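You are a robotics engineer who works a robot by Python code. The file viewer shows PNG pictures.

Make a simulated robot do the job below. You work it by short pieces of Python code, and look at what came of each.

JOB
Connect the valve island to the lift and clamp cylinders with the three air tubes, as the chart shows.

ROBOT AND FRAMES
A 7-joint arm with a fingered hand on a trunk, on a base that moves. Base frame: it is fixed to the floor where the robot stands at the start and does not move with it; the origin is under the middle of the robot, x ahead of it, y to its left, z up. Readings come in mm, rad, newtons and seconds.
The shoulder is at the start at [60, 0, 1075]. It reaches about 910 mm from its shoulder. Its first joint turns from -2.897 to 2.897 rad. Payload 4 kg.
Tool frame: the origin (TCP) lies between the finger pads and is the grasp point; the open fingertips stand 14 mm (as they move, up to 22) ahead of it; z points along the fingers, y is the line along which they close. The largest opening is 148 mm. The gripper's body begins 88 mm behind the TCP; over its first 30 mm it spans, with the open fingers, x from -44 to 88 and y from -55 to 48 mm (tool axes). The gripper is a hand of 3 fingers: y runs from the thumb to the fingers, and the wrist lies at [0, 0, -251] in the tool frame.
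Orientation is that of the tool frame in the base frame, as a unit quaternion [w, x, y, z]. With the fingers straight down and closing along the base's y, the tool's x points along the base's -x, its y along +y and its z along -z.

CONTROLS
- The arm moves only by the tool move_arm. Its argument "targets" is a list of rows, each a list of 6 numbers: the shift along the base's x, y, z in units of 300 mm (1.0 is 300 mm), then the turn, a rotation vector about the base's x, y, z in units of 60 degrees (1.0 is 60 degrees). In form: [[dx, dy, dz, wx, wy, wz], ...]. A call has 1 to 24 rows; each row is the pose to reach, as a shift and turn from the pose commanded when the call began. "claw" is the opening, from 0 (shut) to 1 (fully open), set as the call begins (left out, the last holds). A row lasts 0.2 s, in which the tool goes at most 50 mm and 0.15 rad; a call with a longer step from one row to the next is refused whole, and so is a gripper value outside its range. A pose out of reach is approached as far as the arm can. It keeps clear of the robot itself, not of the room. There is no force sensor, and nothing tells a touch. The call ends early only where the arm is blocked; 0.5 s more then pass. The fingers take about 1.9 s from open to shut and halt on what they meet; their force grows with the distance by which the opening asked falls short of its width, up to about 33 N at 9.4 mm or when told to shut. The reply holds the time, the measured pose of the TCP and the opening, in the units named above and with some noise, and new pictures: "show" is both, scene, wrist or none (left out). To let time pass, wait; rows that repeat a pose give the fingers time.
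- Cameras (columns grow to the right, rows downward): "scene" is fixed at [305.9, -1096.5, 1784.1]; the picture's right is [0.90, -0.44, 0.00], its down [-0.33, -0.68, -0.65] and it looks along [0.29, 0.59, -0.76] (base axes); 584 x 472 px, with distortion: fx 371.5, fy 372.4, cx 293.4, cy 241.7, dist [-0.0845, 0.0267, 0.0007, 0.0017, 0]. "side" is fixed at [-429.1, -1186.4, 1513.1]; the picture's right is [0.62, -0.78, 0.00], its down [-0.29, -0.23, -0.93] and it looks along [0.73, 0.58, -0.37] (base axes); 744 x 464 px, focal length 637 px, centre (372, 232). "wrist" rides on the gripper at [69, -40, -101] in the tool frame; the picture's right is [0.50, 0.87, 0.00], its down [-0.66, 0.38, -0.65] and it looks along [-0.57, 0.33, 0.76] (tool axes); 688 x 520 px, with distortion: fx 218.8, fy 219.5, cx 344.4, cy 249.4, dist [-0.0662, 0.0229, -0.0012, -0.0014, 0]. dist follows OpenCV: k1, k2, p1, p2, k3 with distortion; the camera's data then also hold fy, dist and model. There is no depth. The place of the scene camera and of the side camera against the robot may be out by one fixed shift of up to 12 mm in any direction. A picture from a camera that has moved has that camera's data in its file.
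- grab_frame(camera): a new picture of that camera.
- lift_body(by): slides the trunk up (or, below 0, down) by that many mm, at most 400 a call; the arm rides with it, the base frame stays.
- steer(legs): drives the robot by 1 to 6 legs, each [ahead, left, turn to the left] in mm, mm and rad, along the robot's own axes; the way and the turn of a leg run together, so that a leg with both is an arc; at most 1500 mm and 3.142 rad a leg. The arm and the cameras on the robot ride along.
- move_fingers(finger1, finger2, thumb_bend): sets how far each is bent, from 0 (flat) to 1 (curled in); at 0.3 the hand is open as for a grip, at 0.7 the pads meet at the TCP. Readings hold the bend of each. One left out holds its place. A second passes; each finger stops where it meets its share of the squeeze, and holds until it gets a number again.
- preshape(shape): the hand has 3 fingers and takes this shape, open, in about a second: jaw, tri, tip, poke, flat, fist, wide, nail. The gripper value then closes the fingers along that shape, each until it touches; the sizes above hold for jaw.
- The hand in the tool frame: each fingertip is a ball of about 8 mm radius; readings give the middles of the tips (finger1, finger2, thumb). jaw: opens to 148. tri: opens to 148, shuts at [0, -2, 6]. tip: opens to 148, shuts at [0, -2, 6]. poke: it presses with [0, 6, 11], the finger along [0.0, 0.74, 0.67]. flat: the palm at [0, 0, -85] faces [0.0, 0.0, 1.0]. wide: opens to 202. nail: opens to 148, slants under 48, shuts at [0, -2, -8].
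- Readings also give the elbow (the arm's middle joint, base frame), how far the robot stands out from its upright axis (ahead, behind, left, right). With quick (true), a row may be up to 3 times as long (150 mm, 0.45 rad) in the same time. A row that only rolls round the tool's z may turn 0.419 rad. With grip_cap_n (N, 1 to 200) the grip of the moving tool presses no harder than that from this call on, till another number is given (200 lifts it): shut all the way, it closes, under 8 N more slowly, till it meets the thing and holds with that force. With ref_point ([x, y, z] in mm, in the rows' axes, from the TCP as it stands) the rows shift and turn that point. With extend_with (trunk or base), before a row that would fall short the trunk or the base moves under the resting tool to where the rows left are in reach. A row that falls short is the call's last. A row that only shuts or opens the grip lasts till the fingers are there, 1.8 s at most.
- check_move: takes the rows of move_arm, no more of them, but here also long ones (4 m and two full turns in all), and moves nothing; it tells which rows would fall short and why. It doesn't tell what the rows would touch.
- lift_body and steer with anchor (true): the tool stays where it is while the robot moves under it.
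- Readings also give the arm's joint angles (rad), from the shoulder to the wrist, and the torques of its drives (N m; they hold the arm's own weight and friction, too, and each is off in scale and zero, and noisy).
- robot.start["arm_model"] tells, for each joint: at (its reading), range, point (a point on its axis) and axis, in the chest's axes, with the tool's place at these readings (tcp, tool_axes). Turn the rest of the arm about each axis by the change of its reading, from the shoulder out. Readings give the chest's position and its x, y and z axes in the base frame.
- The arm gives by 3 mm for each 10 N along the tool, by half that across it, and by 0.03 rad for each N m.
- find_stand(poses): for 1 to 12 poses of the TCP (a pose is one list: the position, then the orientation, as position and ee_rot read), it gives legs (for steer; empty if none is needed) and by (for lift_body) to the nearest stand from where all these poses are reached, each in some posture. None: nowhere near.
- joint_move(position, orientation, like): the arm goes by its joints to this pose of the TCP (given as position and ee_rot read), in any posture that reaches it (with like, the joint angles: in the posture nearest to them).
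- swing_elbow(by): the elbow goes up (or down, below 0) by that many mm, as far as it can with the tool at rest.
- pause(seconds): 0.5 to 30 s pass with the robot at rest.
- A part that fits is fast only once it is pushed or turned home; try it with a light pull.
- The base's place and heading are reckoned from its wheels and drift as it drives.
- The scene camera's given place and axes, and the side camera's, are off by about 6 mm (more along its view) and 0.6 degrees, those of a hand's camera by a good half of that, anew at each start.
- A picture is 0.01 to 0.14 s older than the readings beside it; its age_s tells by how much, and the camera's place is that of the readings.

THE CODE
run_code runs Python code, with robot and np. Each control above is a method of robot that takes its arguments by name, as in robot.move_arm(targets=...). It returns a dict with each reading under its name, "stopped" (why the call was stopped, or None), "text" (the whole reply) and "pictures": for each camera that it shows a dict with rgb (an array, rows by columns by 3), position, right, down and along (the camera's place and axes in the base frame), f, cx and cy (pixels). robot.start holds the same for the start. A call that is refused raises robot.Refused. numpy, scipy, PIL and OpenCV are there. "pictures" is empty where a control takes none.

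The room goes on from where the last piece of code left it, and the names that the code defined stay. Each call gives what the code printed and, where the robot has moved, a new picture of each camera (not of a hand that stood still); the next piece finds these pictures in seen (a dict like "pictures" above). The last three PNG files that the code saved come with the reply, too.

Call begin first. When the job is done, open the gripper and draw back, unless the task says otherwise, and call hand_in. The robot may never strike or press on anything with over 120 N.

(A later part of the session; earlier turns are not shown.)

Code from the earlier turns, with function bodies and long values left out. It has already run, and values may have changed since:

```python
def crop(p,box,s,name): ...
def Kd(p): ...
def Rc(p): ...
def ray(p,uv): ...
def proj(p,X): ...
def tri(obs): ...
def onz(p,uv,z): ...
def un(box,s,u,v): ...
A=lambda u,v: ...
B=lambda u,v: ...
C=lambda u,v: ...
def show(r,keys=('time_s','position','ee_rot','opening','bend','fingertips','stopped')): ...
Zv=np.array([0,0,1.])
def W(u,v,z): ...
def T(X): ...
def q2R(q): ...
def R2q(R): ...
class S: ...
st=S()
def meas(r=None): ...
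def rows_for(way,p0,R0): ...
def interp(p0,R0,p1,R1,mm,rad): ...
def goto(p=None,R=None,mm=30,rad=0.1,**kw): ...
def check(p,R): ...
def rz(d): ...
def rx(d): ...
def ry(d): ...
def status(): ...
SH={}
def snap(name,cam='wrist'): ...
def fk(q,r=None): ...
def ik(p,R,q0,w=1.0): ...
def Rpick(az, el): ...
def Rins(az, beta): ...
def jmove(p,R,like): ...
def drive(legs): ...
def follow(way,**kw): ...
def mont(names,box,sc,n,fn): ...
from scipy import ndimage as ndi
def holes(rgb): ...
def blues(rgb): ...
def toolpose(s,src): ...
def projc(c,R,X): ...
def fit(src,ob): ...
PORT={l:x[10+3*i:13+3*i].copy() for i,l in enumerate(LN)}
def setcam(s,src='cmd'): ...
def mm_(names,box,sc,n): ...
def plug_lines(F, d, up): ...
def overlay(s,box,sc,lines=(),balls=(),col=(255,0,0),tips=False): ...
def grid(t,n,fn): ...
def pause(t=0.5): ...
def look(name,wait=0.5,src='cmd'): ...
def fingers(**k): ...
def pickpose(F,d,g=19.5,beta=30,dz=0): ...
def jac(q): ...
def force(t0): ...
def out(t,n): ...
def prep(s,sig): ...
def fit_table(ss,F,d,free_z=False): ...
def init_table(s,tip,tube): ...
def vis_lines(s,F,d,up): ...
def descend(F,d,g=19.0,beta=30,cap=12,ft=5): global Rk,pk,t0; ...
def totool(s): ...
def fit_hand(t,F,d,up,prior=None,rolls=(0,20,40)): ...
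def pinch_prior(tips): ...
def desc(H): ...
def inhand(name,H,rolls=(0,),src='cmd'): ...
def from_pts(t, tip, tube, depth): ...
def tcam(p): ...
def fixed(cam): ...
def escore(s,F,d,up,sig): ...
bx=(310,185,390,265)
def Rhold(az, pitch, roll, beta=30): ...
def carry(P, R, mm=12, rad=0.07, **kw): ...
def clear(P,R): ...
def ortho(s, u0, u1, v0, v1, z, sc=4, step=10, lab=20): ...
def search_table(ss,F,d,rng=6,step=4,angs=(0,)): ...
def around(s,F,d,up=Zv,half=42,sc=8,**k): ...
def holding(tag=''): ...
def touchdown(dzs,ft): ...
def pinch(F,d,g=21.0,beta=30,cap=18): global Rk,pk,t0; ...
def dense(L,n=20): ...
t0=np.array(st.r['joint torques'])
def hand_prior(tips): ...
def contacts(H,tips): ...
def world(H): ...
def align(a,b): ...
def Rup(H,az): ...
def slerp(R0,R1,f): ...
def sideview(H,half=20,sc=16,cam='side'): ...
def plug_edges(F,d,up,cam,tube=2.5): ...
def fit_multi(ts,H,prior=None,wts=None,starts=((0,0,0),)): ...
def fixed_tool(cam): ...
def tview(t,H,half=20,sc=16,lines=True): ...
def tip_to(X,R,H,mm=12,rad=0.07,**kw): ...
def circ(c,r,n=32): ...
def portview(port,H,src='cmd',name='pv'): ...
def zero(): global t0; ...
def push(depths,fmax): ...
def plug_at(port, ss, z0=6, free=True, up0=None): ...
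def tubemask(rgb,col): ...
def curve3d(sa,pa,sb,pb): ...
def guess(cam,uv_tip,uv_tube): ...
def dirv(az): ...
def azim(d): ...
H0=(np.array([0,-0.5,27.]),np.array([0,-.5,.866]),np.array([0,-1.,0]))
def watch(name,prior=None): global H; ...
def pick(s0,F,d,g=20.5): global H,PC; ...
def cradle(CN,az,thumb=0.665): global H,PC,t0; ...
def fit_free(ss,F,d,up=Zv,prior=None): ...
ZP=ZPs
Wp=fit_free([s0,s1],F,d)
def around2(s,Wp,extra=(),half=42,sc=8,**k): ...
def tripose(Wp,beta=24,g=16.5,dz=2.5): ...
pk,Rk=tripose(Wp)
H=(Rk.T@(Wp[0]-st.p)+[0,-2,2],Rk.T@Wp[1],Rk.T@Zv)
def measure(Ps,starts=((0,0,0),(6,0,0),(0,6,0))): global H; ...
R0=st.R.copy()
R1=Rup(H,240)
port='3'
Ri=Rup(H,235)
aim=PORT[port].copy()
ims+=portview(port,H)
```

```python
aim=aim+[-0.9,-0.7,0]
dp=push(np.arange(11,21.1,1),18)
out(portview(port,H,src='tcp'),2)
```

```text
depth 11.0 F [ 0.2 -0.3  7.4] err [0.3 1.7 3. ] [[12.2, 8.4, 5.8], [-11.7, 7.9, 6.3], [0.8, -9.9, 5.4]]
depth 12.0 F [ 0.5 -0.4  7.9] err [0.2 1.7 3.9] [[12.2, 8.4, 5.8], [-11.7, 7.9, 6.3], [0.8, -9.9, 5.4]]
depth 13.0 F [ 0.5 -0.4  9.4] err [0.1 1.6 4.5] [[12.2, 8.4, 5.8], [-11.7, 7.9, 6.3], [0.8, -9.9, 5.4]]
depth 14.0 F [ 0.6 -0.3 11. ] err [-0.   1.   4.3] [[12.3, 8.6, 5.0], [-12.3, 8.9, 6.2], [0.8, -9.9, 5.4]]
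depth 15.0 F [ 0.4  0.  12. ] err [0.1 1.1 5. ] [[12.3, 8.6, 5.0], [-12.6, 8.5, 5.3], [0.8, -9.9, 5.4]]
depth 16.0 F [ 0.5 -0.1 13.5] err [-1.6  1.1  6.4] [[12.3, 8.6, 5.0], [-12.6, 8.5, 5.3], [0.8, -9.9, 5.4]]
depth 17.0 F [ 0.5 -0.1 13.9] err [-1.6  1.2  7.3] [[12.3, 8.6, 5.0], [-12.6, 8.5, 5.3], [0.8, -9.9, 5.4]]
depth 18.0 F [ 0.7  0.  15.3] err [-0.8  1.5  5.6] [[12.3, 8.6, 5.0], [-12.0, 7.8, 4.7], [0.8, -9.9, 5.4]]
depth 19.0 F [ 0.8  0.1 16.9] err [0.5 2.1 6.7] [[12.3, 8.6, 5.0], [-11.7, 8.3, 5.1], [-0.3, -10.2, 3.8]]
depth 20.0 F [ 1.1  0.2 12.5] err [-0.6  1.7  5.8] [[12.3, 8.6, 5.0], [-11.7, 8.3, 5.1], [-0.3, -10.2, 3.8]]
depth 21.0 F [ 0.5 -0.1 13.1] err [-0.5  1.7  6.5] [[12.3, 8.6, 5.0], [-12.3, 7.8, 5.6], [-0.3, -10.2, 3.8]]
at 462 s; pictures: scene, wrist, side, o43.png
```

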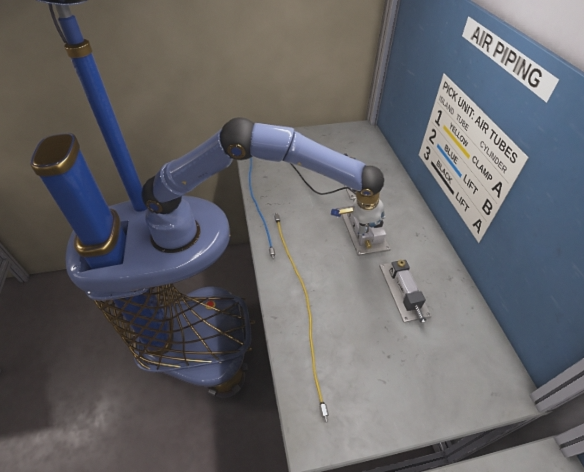

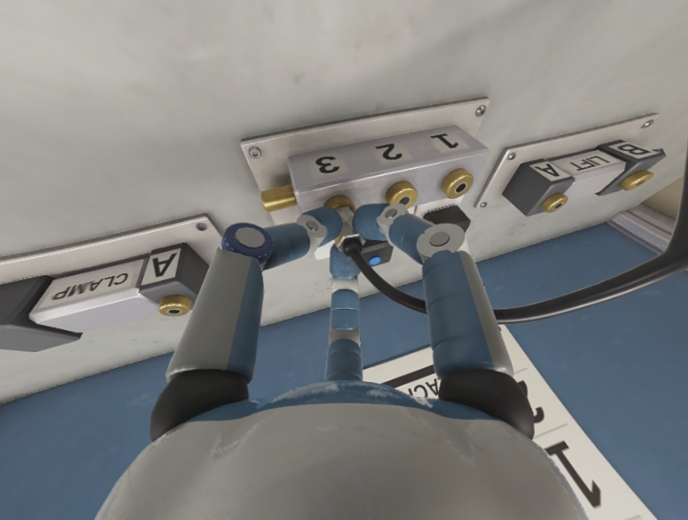

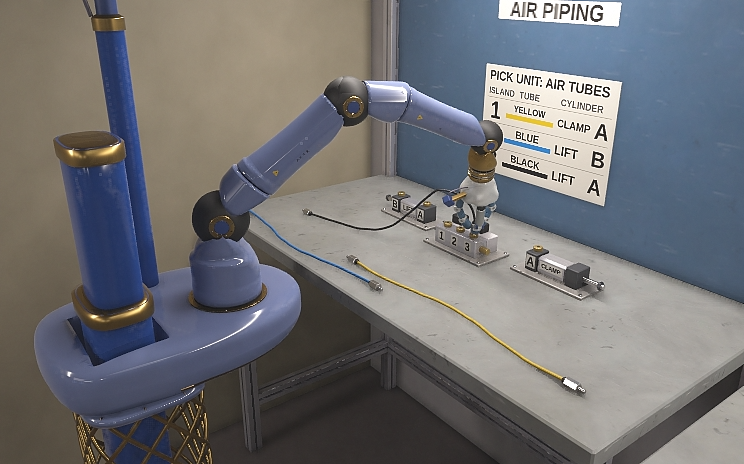

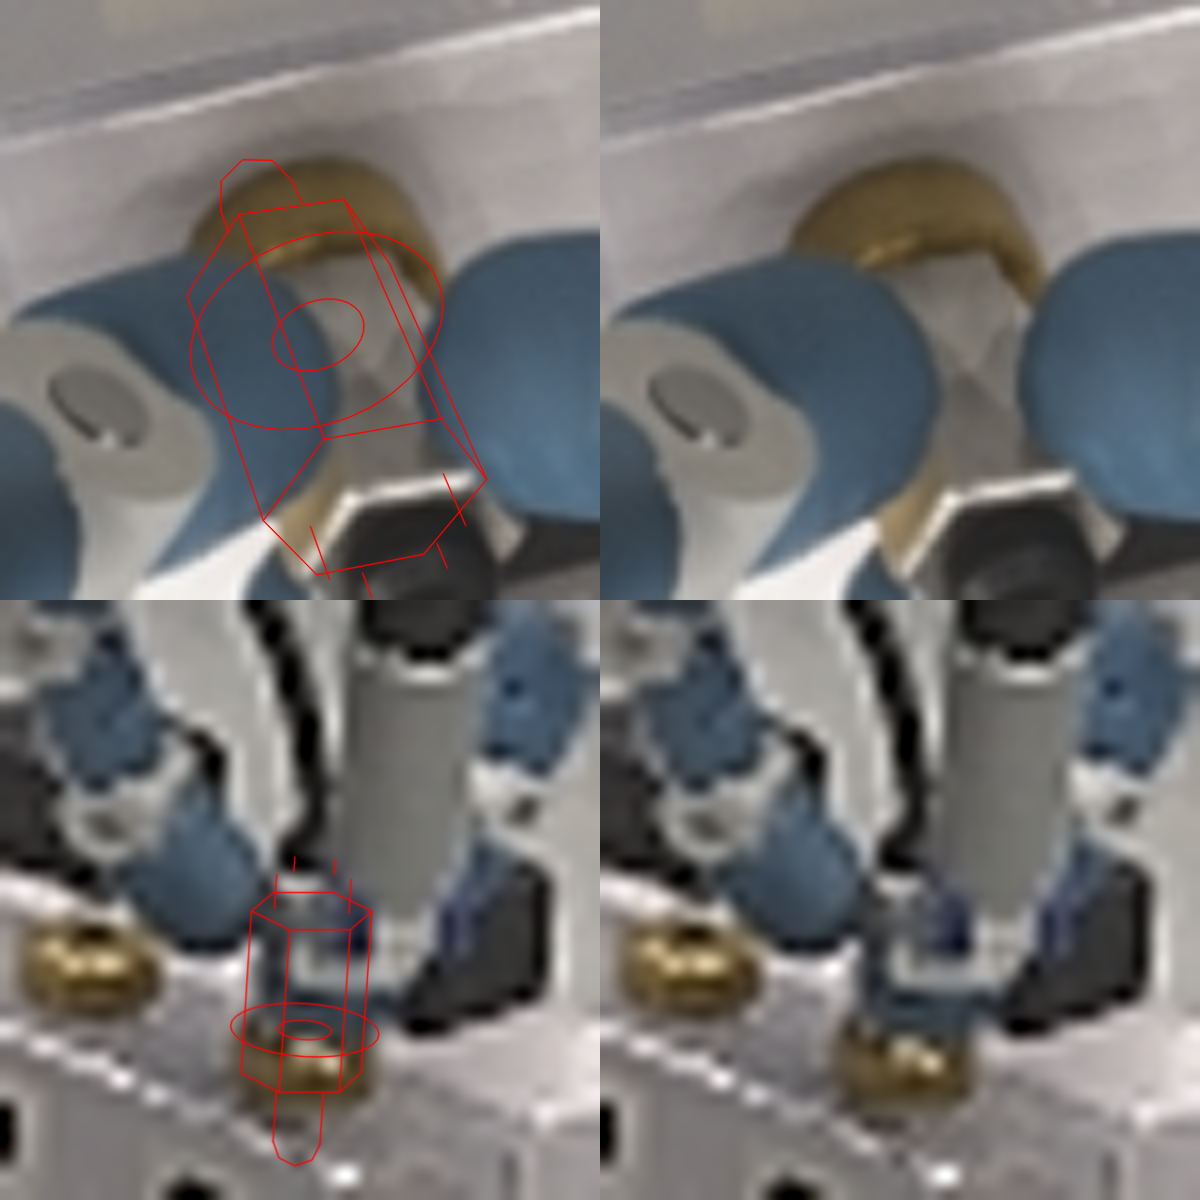

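```python
dp=push([22,23],20)
s=look('pv',src='tcp');Wp=plug_at('3',[s],(0,2))
ims=[around(s,*Wp)]
dp=push([19,16,14,13,12,11,10],100)
s=look('pv',src='tcp');Wp=plug_at('3',[s],(0,2));ims.append(around(s,*Wp));out(ims,2)
```

```text
depth 22 F [ 1.  -0.1 15.4] err [-0.3  1.4  7.4] [[12.3, 8.6, 5.0], [-13.2, 7.8, 5.2], [0.3, -9.5, 5.1]]
depth 23 F [ 3.1 -0.5 17.5] err [-0.5  1.5  8.2] [[12.3, 8.6, 5.0], [-13.2, 7.8, 5.2], [0.3, -9.5, 5.1]]
port 3 score 7.1 gap 2.3 tilt deg [4.2 0.8] off [0. 0.] roll 42.0
depth 19 F [ 1.7 -0.4 10.7] err [-0.2  1.6  4.8] [[12.3, 8.6, 5.0], [-13.2, 7.8, 5.2], [0.3, -9.5, 5.1]]
depth 16 F [0.9 1.  5.6] err [0.5 0.8 2.5] [[12.5, 7.0, 5.3], [-13.2, 7.8, 5.2], [0.0, -10.6, 5.4]]
depth 14 F [2.7 0.9 1.9] err [0.3 1.  0.9] [[12.5, 7.0, 5.3], [-13.2, 7.8, 5.2], [0.0, -10.6, 5.4]]
depth 13 F [ 2.8  0.6 -0.2] err [ 0.6  1.4 -0.3] [[12.5, 7.0, 5.3], [-13.2, 7.8, 5.2], [0.0, -10.6, 5.4]]
depth 12 F [ 2.9  0.4 -2.3] err [ 0.6  1.4 -1. ] [[12.5, 7.0, 5.3], [-13.0, 7.4, 4.9], [0.0, -11.1, 6.0]]
depth 11 F [ 2.9  0.4 -2.4] err [ 0.6  1.4 -2. ] [[12.5, 7.0, 5.3], [-13.0, 7.4, 4.9], [0.0, -11.1, 6.0]]
depth 10 F [ 2.8  0.2 -4.4] err [ 0.5  1.4 -2.8] [[11.9, 7.0, 5.9], [-12.8, 8.1, 5.7], [0.0, -11.1, 6.0]]
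port 3 score 7.2 gap 0.4 tilt deg [-0.2  1.3] off [ 0.  -0.1] roll 55.0
at 471 s; pictures: scene, wrist, side, o44.png
```

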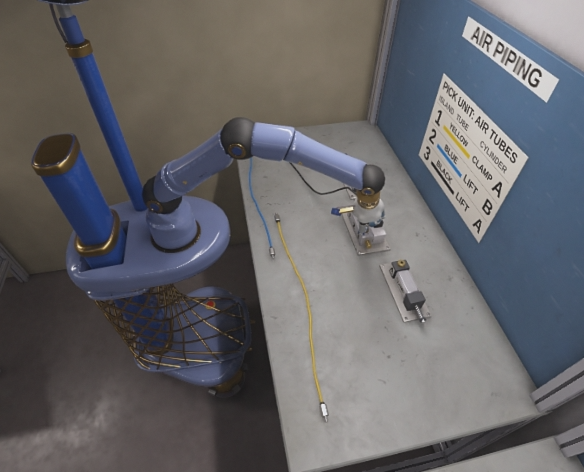

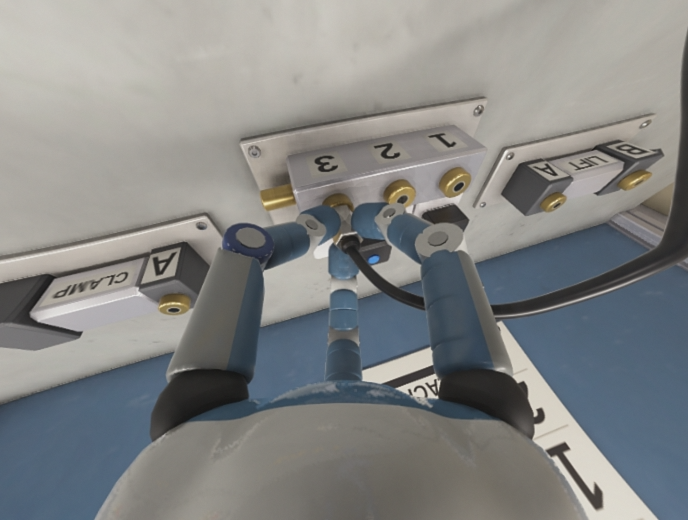

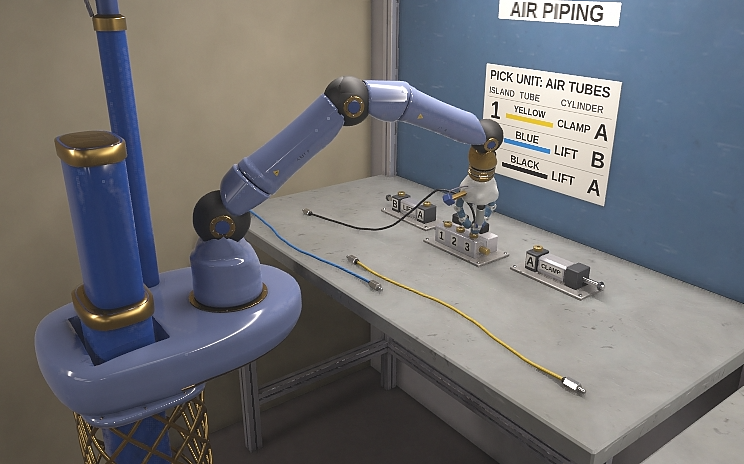

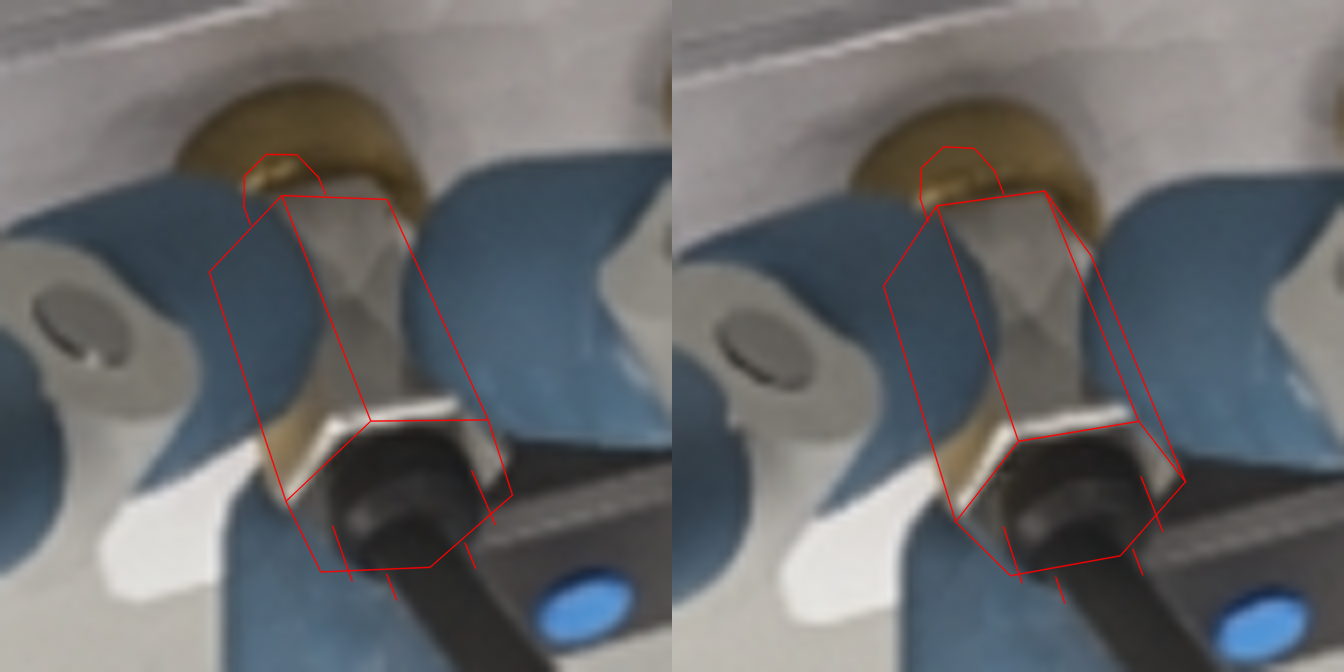

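```python
def release(az,open_=0.25):
    goto(claw=open_);pause(1.2)
    goto(st.p+[0,0,14]+dirv(az)*2,mm=7);s=look('rel')
    goto(st.p+[0,0,12]+dirv(az)*22,mm=10);goto(st.p+[0,0,25]+dirv(az)*35,mm=15)
    return s
push([13],100);s0=release(235);s=look('rel2');sd=fixed('side')
Wp=plug_at('3',[s0,s],(0,2));SEAT={'3':Wp}
out([around(s0,*Wp),around(s,*Wp),overlay(sd,(440,190,510,260),9.6)],2)
```

```text
depth 13 F [ 0.3  1.7 -1.7] err [0.7 1.2 0. ] [[11.9, 7.0, 5.9], [-12.8, 8.1, 5.7], [0.0, -11.1, 6.0]]
port 3 score 7.7 gap 1.2 tilt deg [1.3 2.8] off [-0.  -0.3] roll 57.0
at 478 s; pictures: scene, wrist, side, o45.png
```

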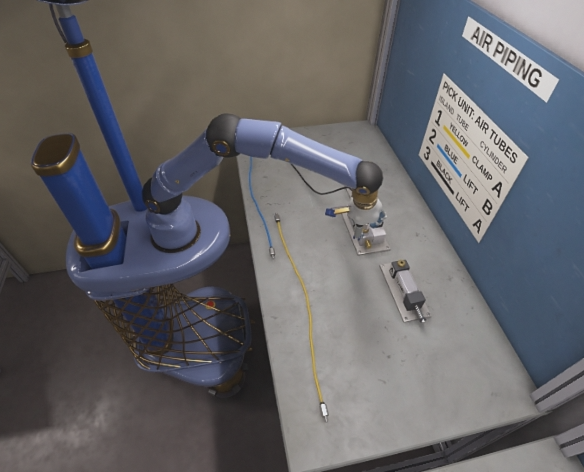

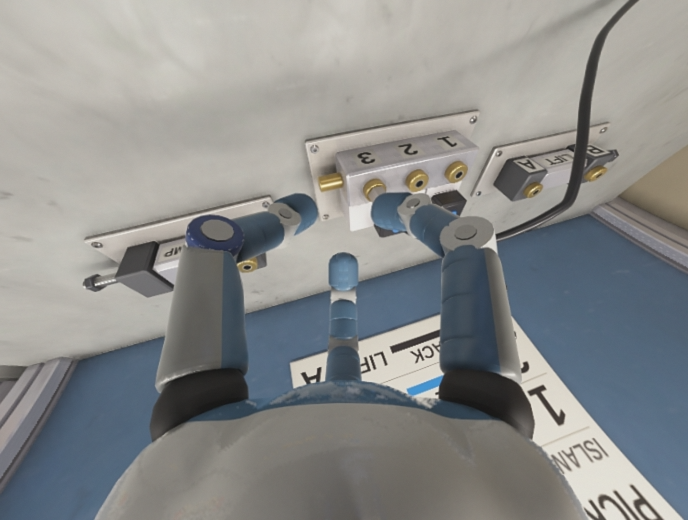

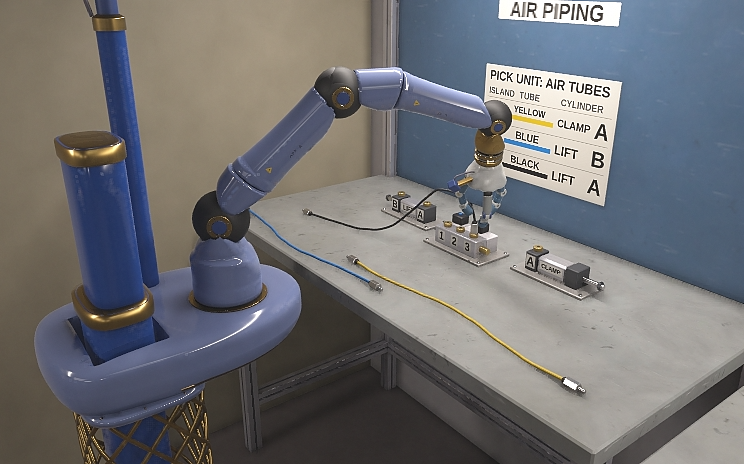

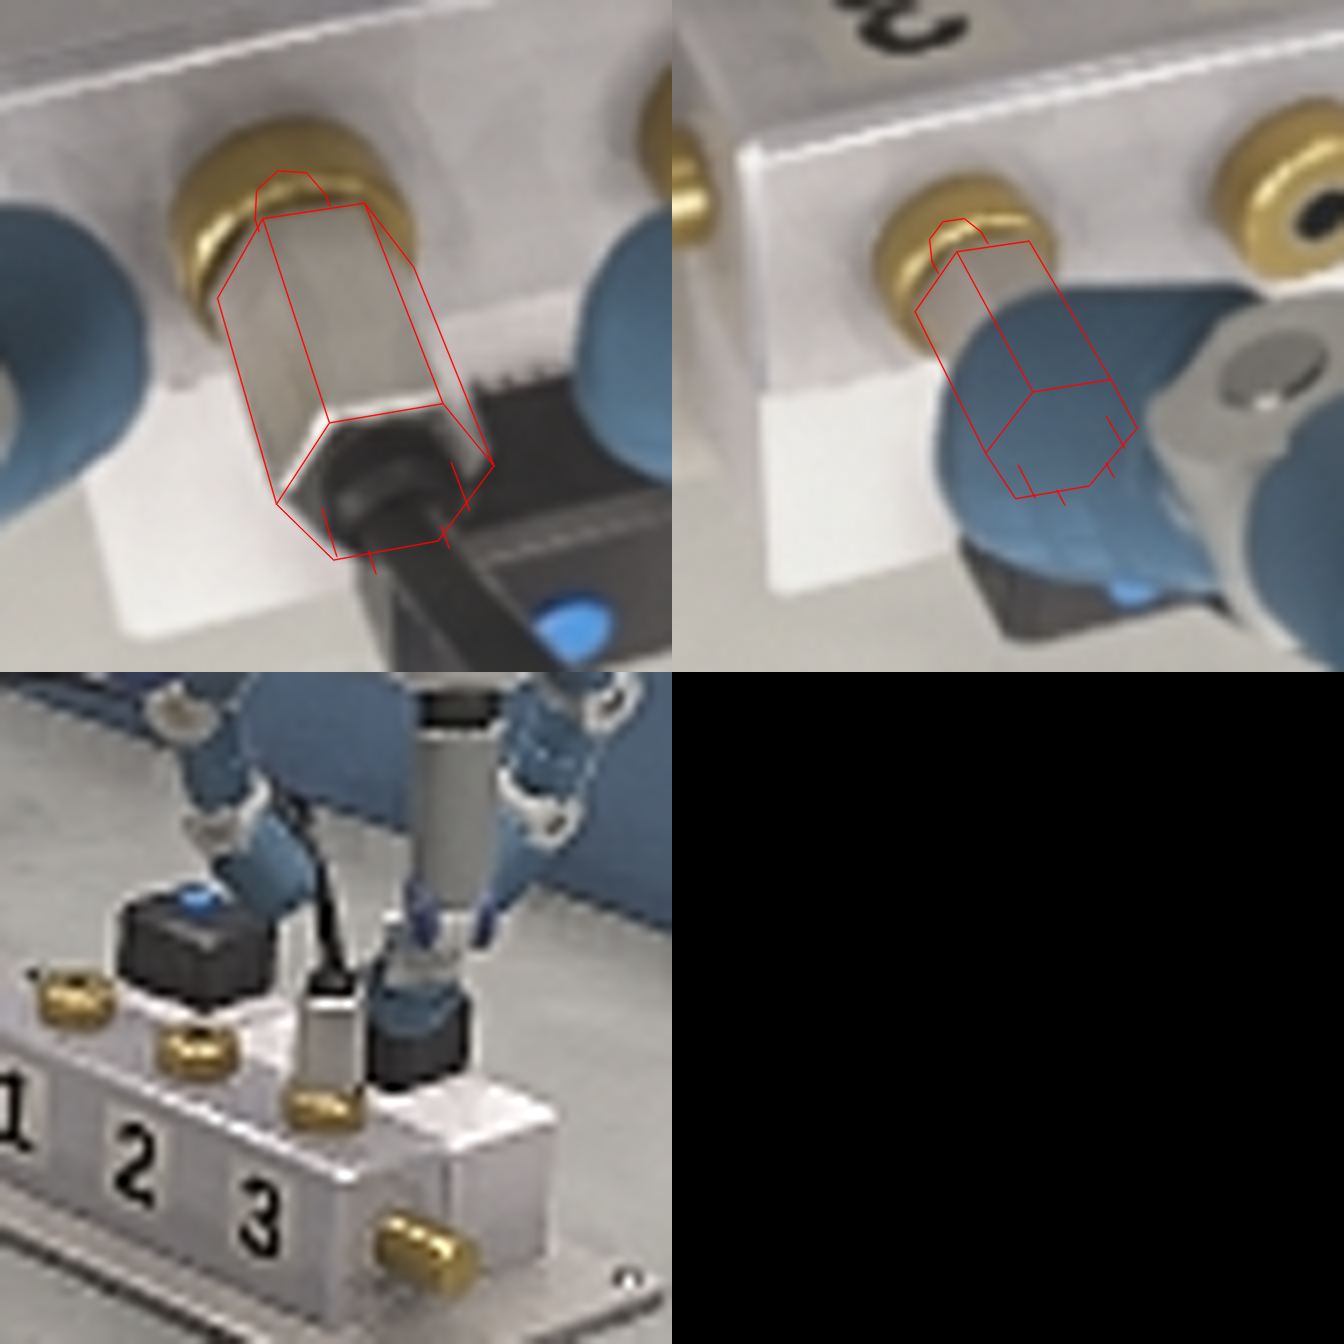

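```python
goto((860,-330,1060),mm=25);goto((740,-200,1100),Rins(180,0),mm=35,rad=0.12);goto((730,100,1050),Rins(130,0),mm=35,rad=0.12)
goto((760,170,980),Rpick(100,75),claw=0.5,mm=30,rad=0.12);s=look('y0');status()
out([ortho(s,680,880,60,300,ZP,sc=4)],1)
```

```text
t 486.3 p [760.2 171.5 980. ] err [0.2 1.5 0. ] rot err deg [ 0.19  0.   -0.08] 
 q [-0.368, 0.468, 0.211, 1.672, 0.19, 0.922, 1.838] elbow [ 529.  -60. 1361.] 
 open 73.6 [0.5, 0.5, 0.5] [[39.1, 21.9, 6.3], [-39.3, 21.8, 6.1], [-0.1, -44.2, 5.6]]
at 486 s; pictures: scene, wrist, side, o46.png
```

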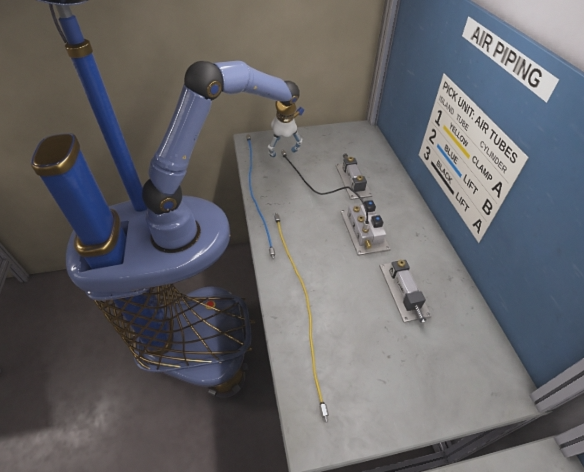

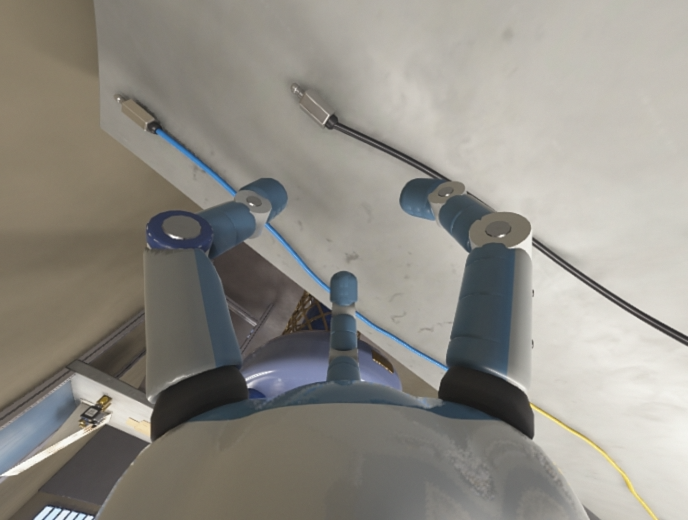

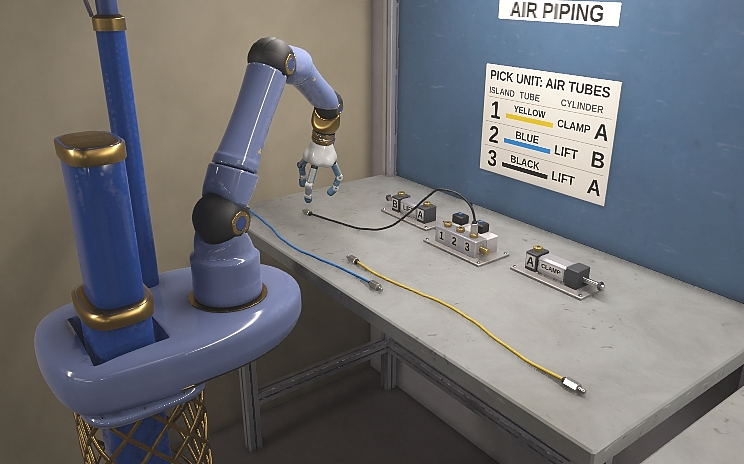

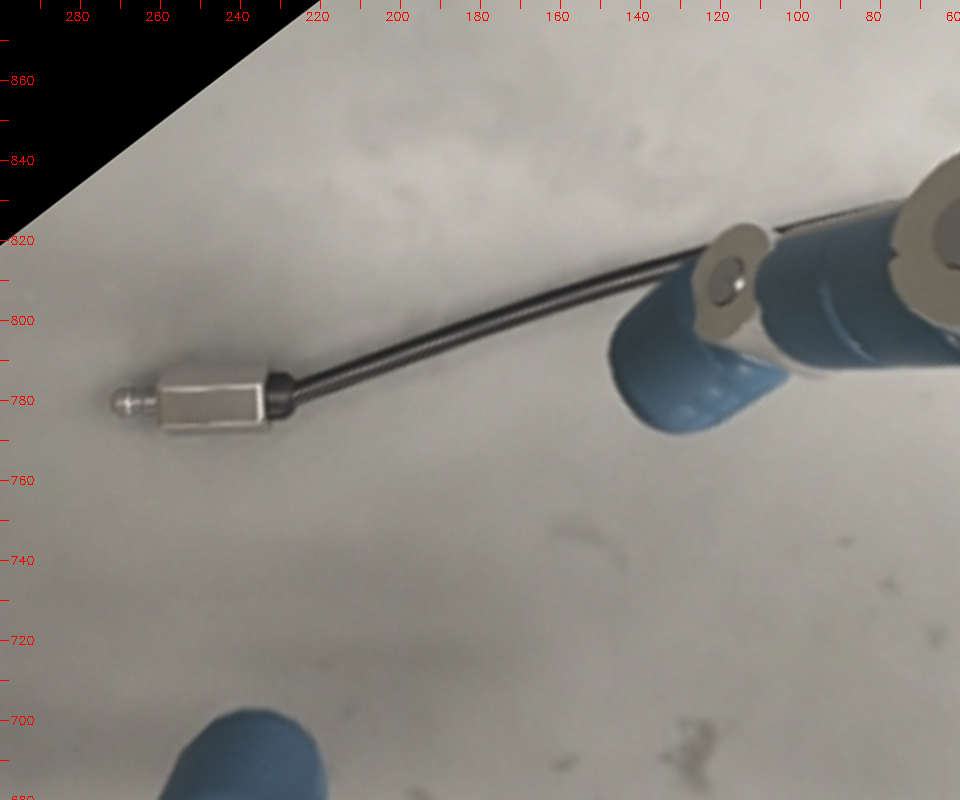

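```python
out([ortho(SH[k],930,1080,-90,220,887.5,sc=3) for k in('d5','d8','d7','u1')],2)
out([ortho(SH[k],930,1080,-620,-310,887.5,sc=3) for k in('d3','d4','rel2','pv')],2)
```

```text
at 486 s; pictures: o47.png, o48.png
```

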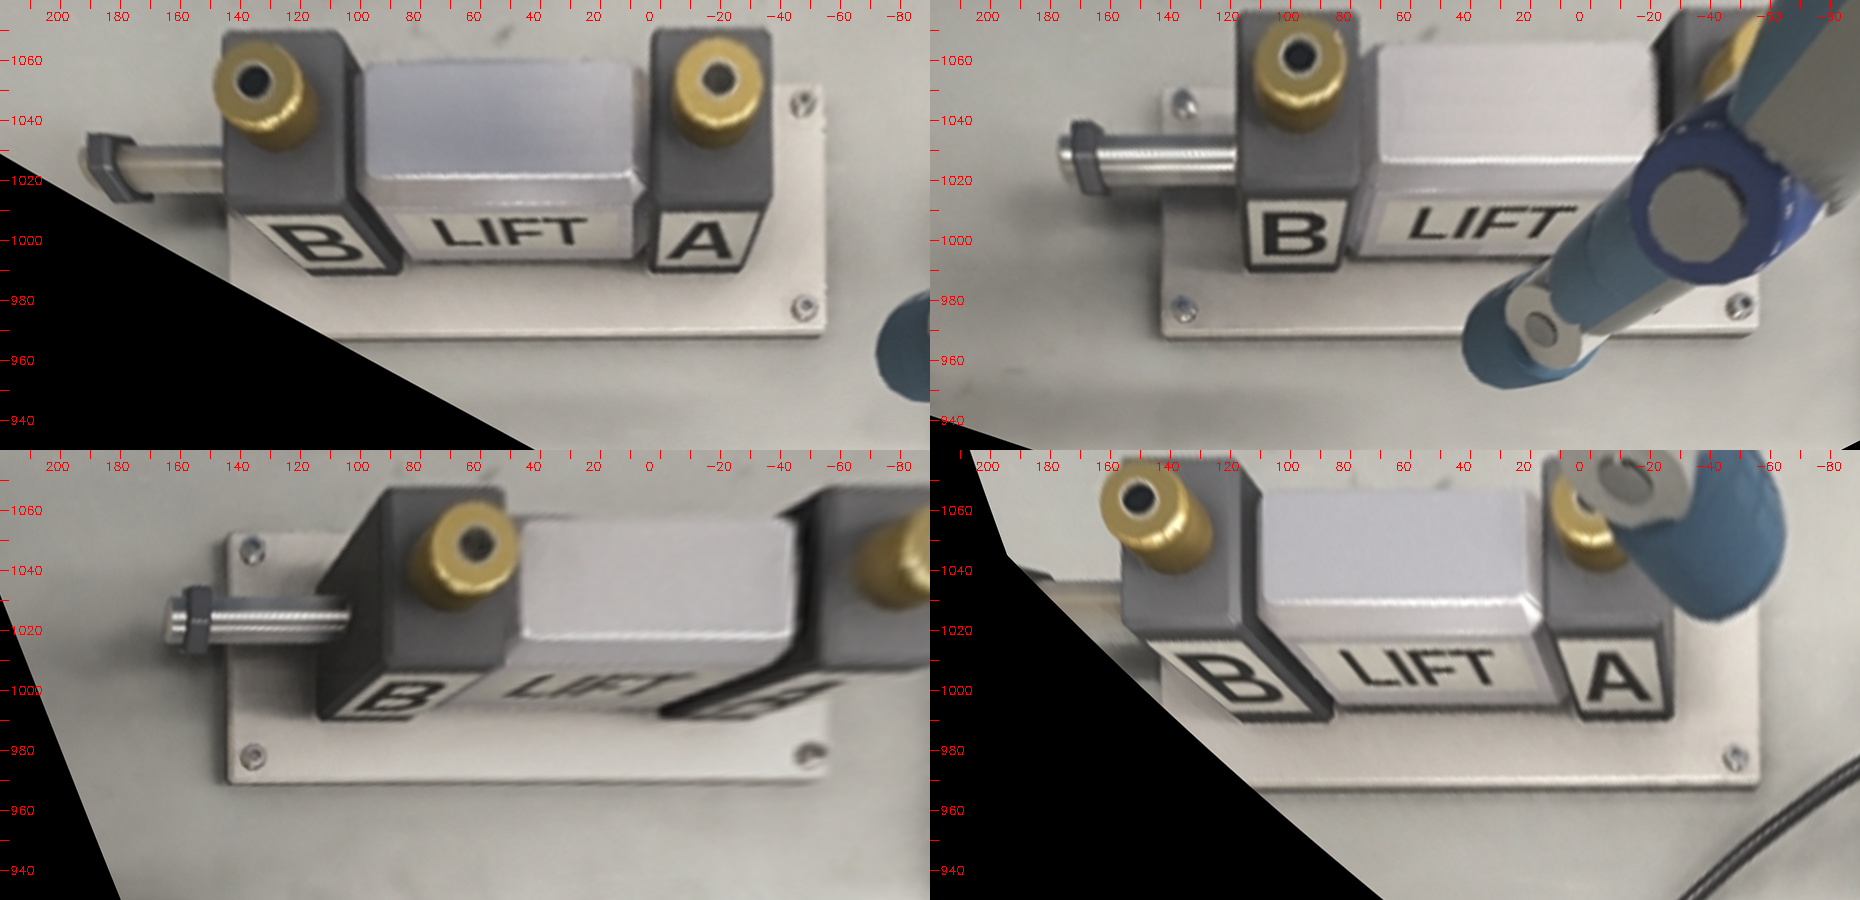

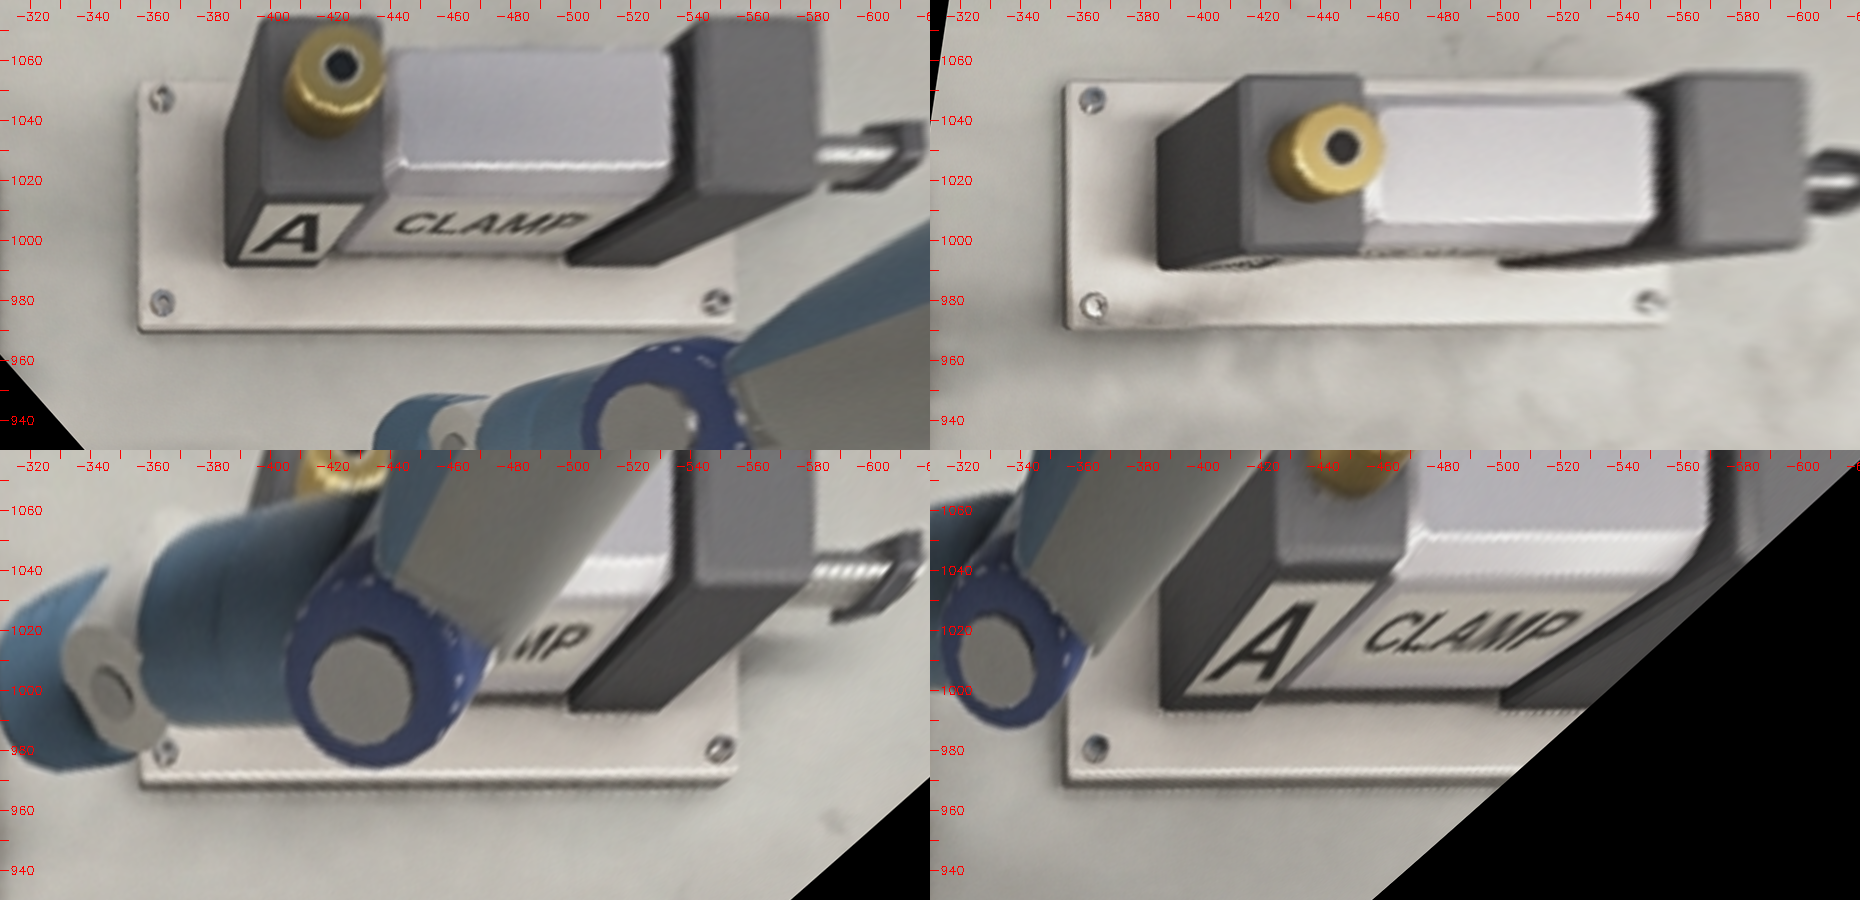

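```python
goto((700,170,960),Rpick(95,70),mm=25);s1=look('y1')
def trace_table(s,col,u0,u1,vs,z=883):
    sc=4;res=[]
    for v in vs:
        us=np.arange(u0,u1,.25);uv=proj(s,np.c_[us,np.full(len(us),v),np.full(len(us),z)])
        m=tubemask(s['rgb'],col);w=ndi.map_coordinates(m,[uv[:,1],uv[:,0]],order=1)
        res.append((v,round(float((w*us).sum()/max(w.sum(),1e-6)),1),round(float(w.sum()/4),1)))
    return res
print(trace_table(s1,'blue',610,700,range(60,330,15)));print(trace_table(SH['y0'],'blue',610,700,range(60,330,15)))
out([ortho(s1,590,810,40,330,883,sc=4)],1)
```

```text
[(60, 622.2, 4.3), (75, 622.1, 4.4), (90, 623.1, 4.3), (105, 624.7, 4.2), (120, 624.7, 4.3), (135, 626.2, 4.4), (150, 628.4, 3.9), (165, 631.8, 4.2), (180, 635.1, 2.8), (195, 638.3, 2.5), (210, 641.3, 2.5), (225, 642.7, 3.0), (240, 0.0, 0.0), (255, 0.0, 0.0), (270, 647.0, 2.9), (285, 648.6, 3.3), (300, 649.4, 3.5), (315, 649.4, 3.6)]
[(60, 0.0, 0.0), (75, 634.5, 0.1), (90, 0.0, 0.0), (105, 621.6, 0.1), (120, 624.9, 5.7), (135, 626.3, 4.8), (150, 628.5, 4.3), (165, 632.5, 5.8), (180, 635.9, 5.4), (195, 639.2, 5.4), (210, 641.9, 5.1), (225, 643.8, 1.2), (240, 0.0, 0.0), (255, 0.0, 0.0), (270, 649.2, 0.0), (285, 649.4, 5.4), (300, 650.3, 5.5), (315, 649.9, 4.9)]
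at 488 s; pictures: scene, wrist, side, o49.png
```

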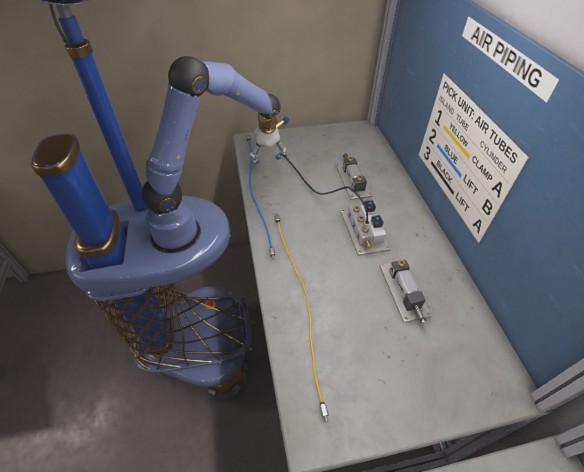

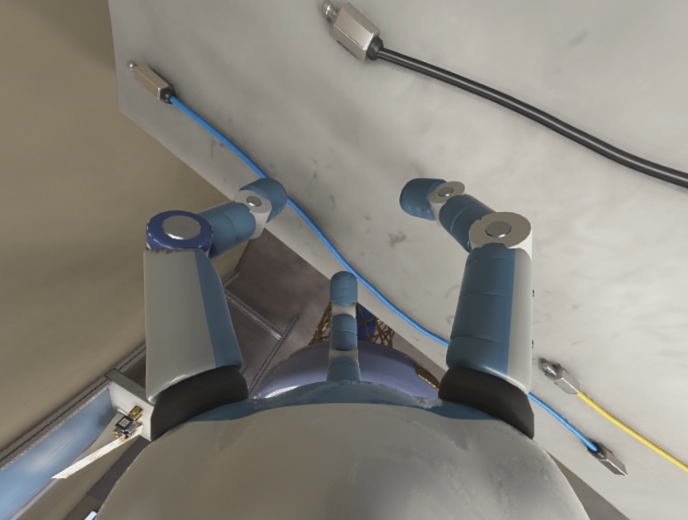

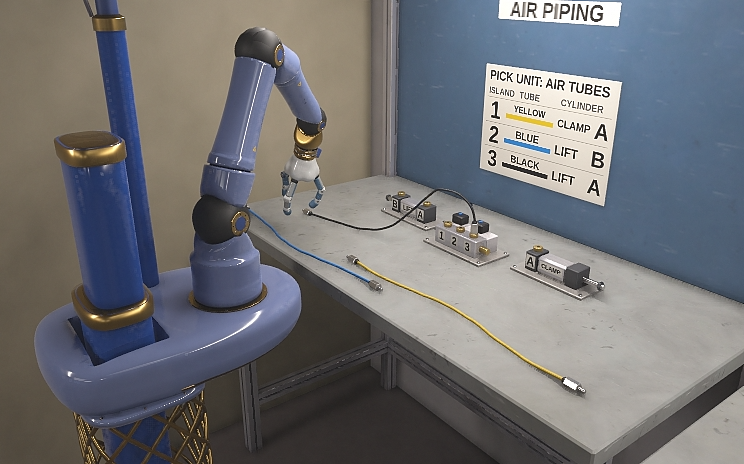

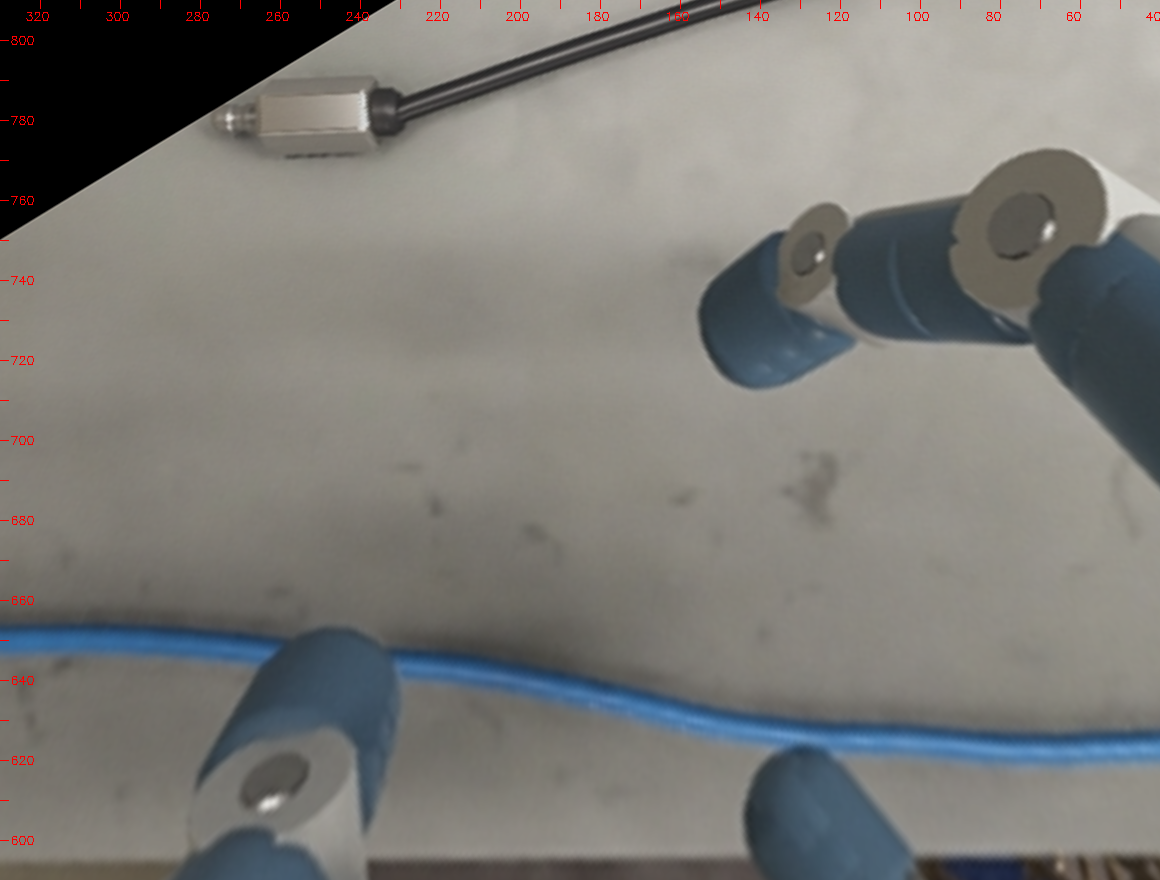

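```python
def pinch(F,d,g=19.5,beta=30,cap=18,bend=0.662):
    global t0,pk,Rk
    pk,Rk=pickpose(F,d,g,beta)
    goto(pk+[0,0,13],Rk,mm=10,claw=0.21,grip_cap_n=cap);goto(pk+[0,0,6],Rk,mm=3);zero()
    dz=touchdown(np.arange(4,-3,-.7),0.8)
    fingers(finger1=0.636,finger2=0.636)
    dz=touchdown(np.arange(dz-0.5,dz-4,-.5),0.9)
    fingers(finger1=bend,finger2=bend); pause(); print(force(t0).round(1)); holding()
goto((780,215,960),Rpick(92,60),mm=25);s0=look('y2')
ims=pick(s0,np.array([780,259,ZP]),dirv(92),g=19.5);out(ims,2)
```

```text
score 7.8 [781.  259.8 887.7] az 90.0
score 8.0 [780.4 259.2 887.7] az 92.0
4.0 [ 0.1 -0.1  0.1]; 3.3 [-0.1 -0.3  0.2]; 2.6 [-0.  -0.3  0.2]; 1.9 [-0.  -0.   0.1]; 1.2 [-0.2 -0.2  1.6]; 
tips [[20.3, 11.5, 4.7], [-19.7, 10.7, 6.6], [-0.6, -22.5, 5.7]] [0.62, 0.62, 0.61]
0.7 [-0.2 -0.6  0.8]; 0.2 [1.5 1.4 3.9]; 
tips [[16.1, 10.3, 6.8], [-15.6, 8.5, 6.4], [-0.6, -22.5, 5.7]] [0.64, 0.65, 0.61]
[-0.1  0.6  2.7]
 pinch 32.2 [[16.5, 10.4, 6.4], [-15.6, 8.5, 6.4], [-0.6, -22.5, 5.7]]
r0 score 6.6 F [ 4.3 -3.5 24.4] d [ 0.185 -0.693  0.697] beta 44.8 side 10.7 tip [  6.9 -13.5  34.6] [(14.4, -21.2), (14.4, -25.6), (27.2, -0.8)] [[14.5, 12.9, 7.6], [-14.5, 11.0, 7.1], [-0.6, -22.5, 5.7]]
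 pinch 29.1 [[14.5, 12.9, 7.6], [-14.5, 11.0, 7.1], [-0.6, -22.5, 5.7]]
at 507 s; pictures: scene, wrist, side, o50.png
```

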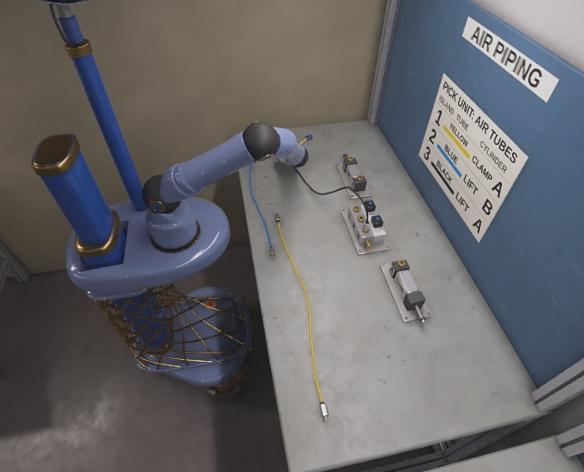

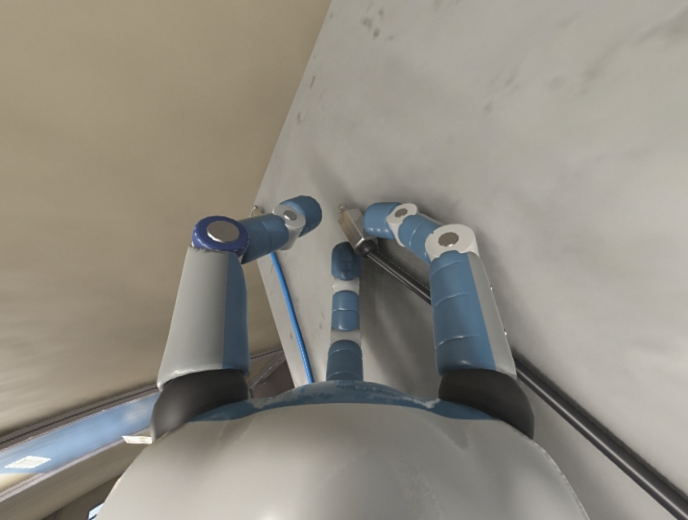

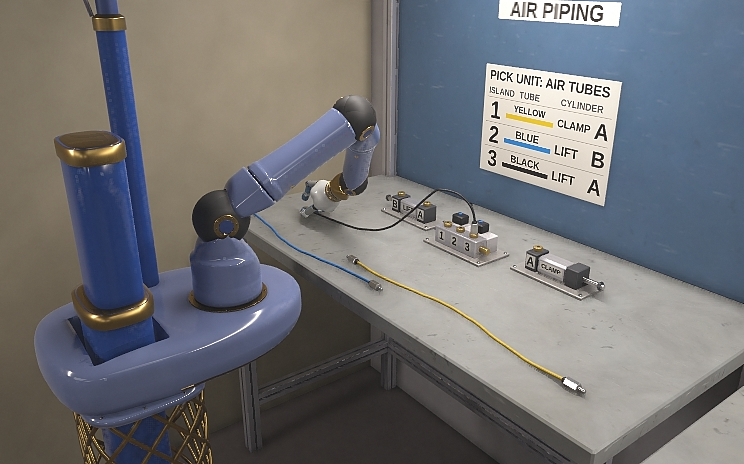

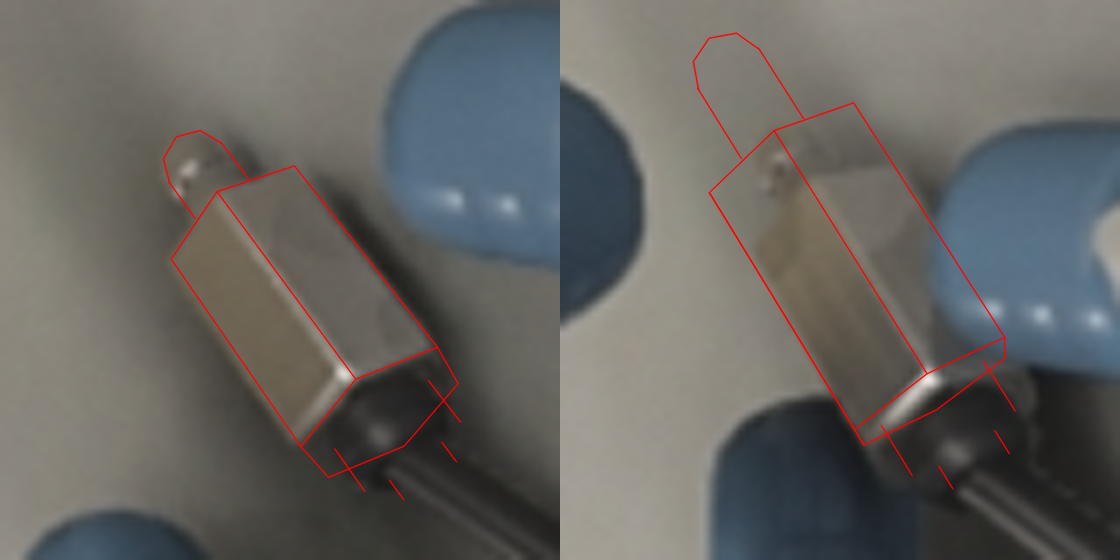

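```python
def refit(t,H,prior=None,offs=((0,0,0),(0,3,1.5),(0,6,3),(0,3,-2),(0,-3,-1.5))):
    c=[]
    for o in offs:
        h=fit_hand(t,H[0]+o,H[1],H[2],prior=prior,rolls=(0,));c.append((escore(t,*h,0.8)-(prior(*h) if prior else 0),h))
    c.sort(key=lambda a:-a[0])
    for sc,h in c[:3]: print(round(sc,2),desc(h),contacts(h,t['tips']))
    return c[0][1]
t=totool(SH['r0']);H=refit(t,H0);print(world(H))
out([overlay(t,bx,7,vis_lines(t,*H),tips=True)]+sideview(H,20,14),3)
```

```text
7.49 F [-1.1  4.8 26.9] d [ 0.026 -0.491  0.871] beta 29.4 side 1.5 tip [-0.8 -2.3 39.5] [(16.4, -20.4), (13.5, -20.6), (34.2, -5.0)]
6.55 F [ 4.2 -3.3 24.1] d [ 0.158 -0.674  0.721] beta 43.1 side 9.1 tip [  6.5 -13.1  34.6] [(13.9, -21.2), (15.0, -24.9), (27.0, -1.1)]
6.23 F [ 0.   3.1 28. ] d [ 0.045 -0.512  0.858] beta 30.8 side 2.6 tip [ 0.7 -4.3 40.4] [(15.6, -21.8), (14.1, -22.6), (33.4, -6.0)]
(array([779.24492425, 260.28910763, 892.54839051]), array([-0.00912443,  0.99990405, -0.01042291]), array([0.09609589, 0.01125191, 0.99530848]))
at 507 s; pictures: o51.png
```

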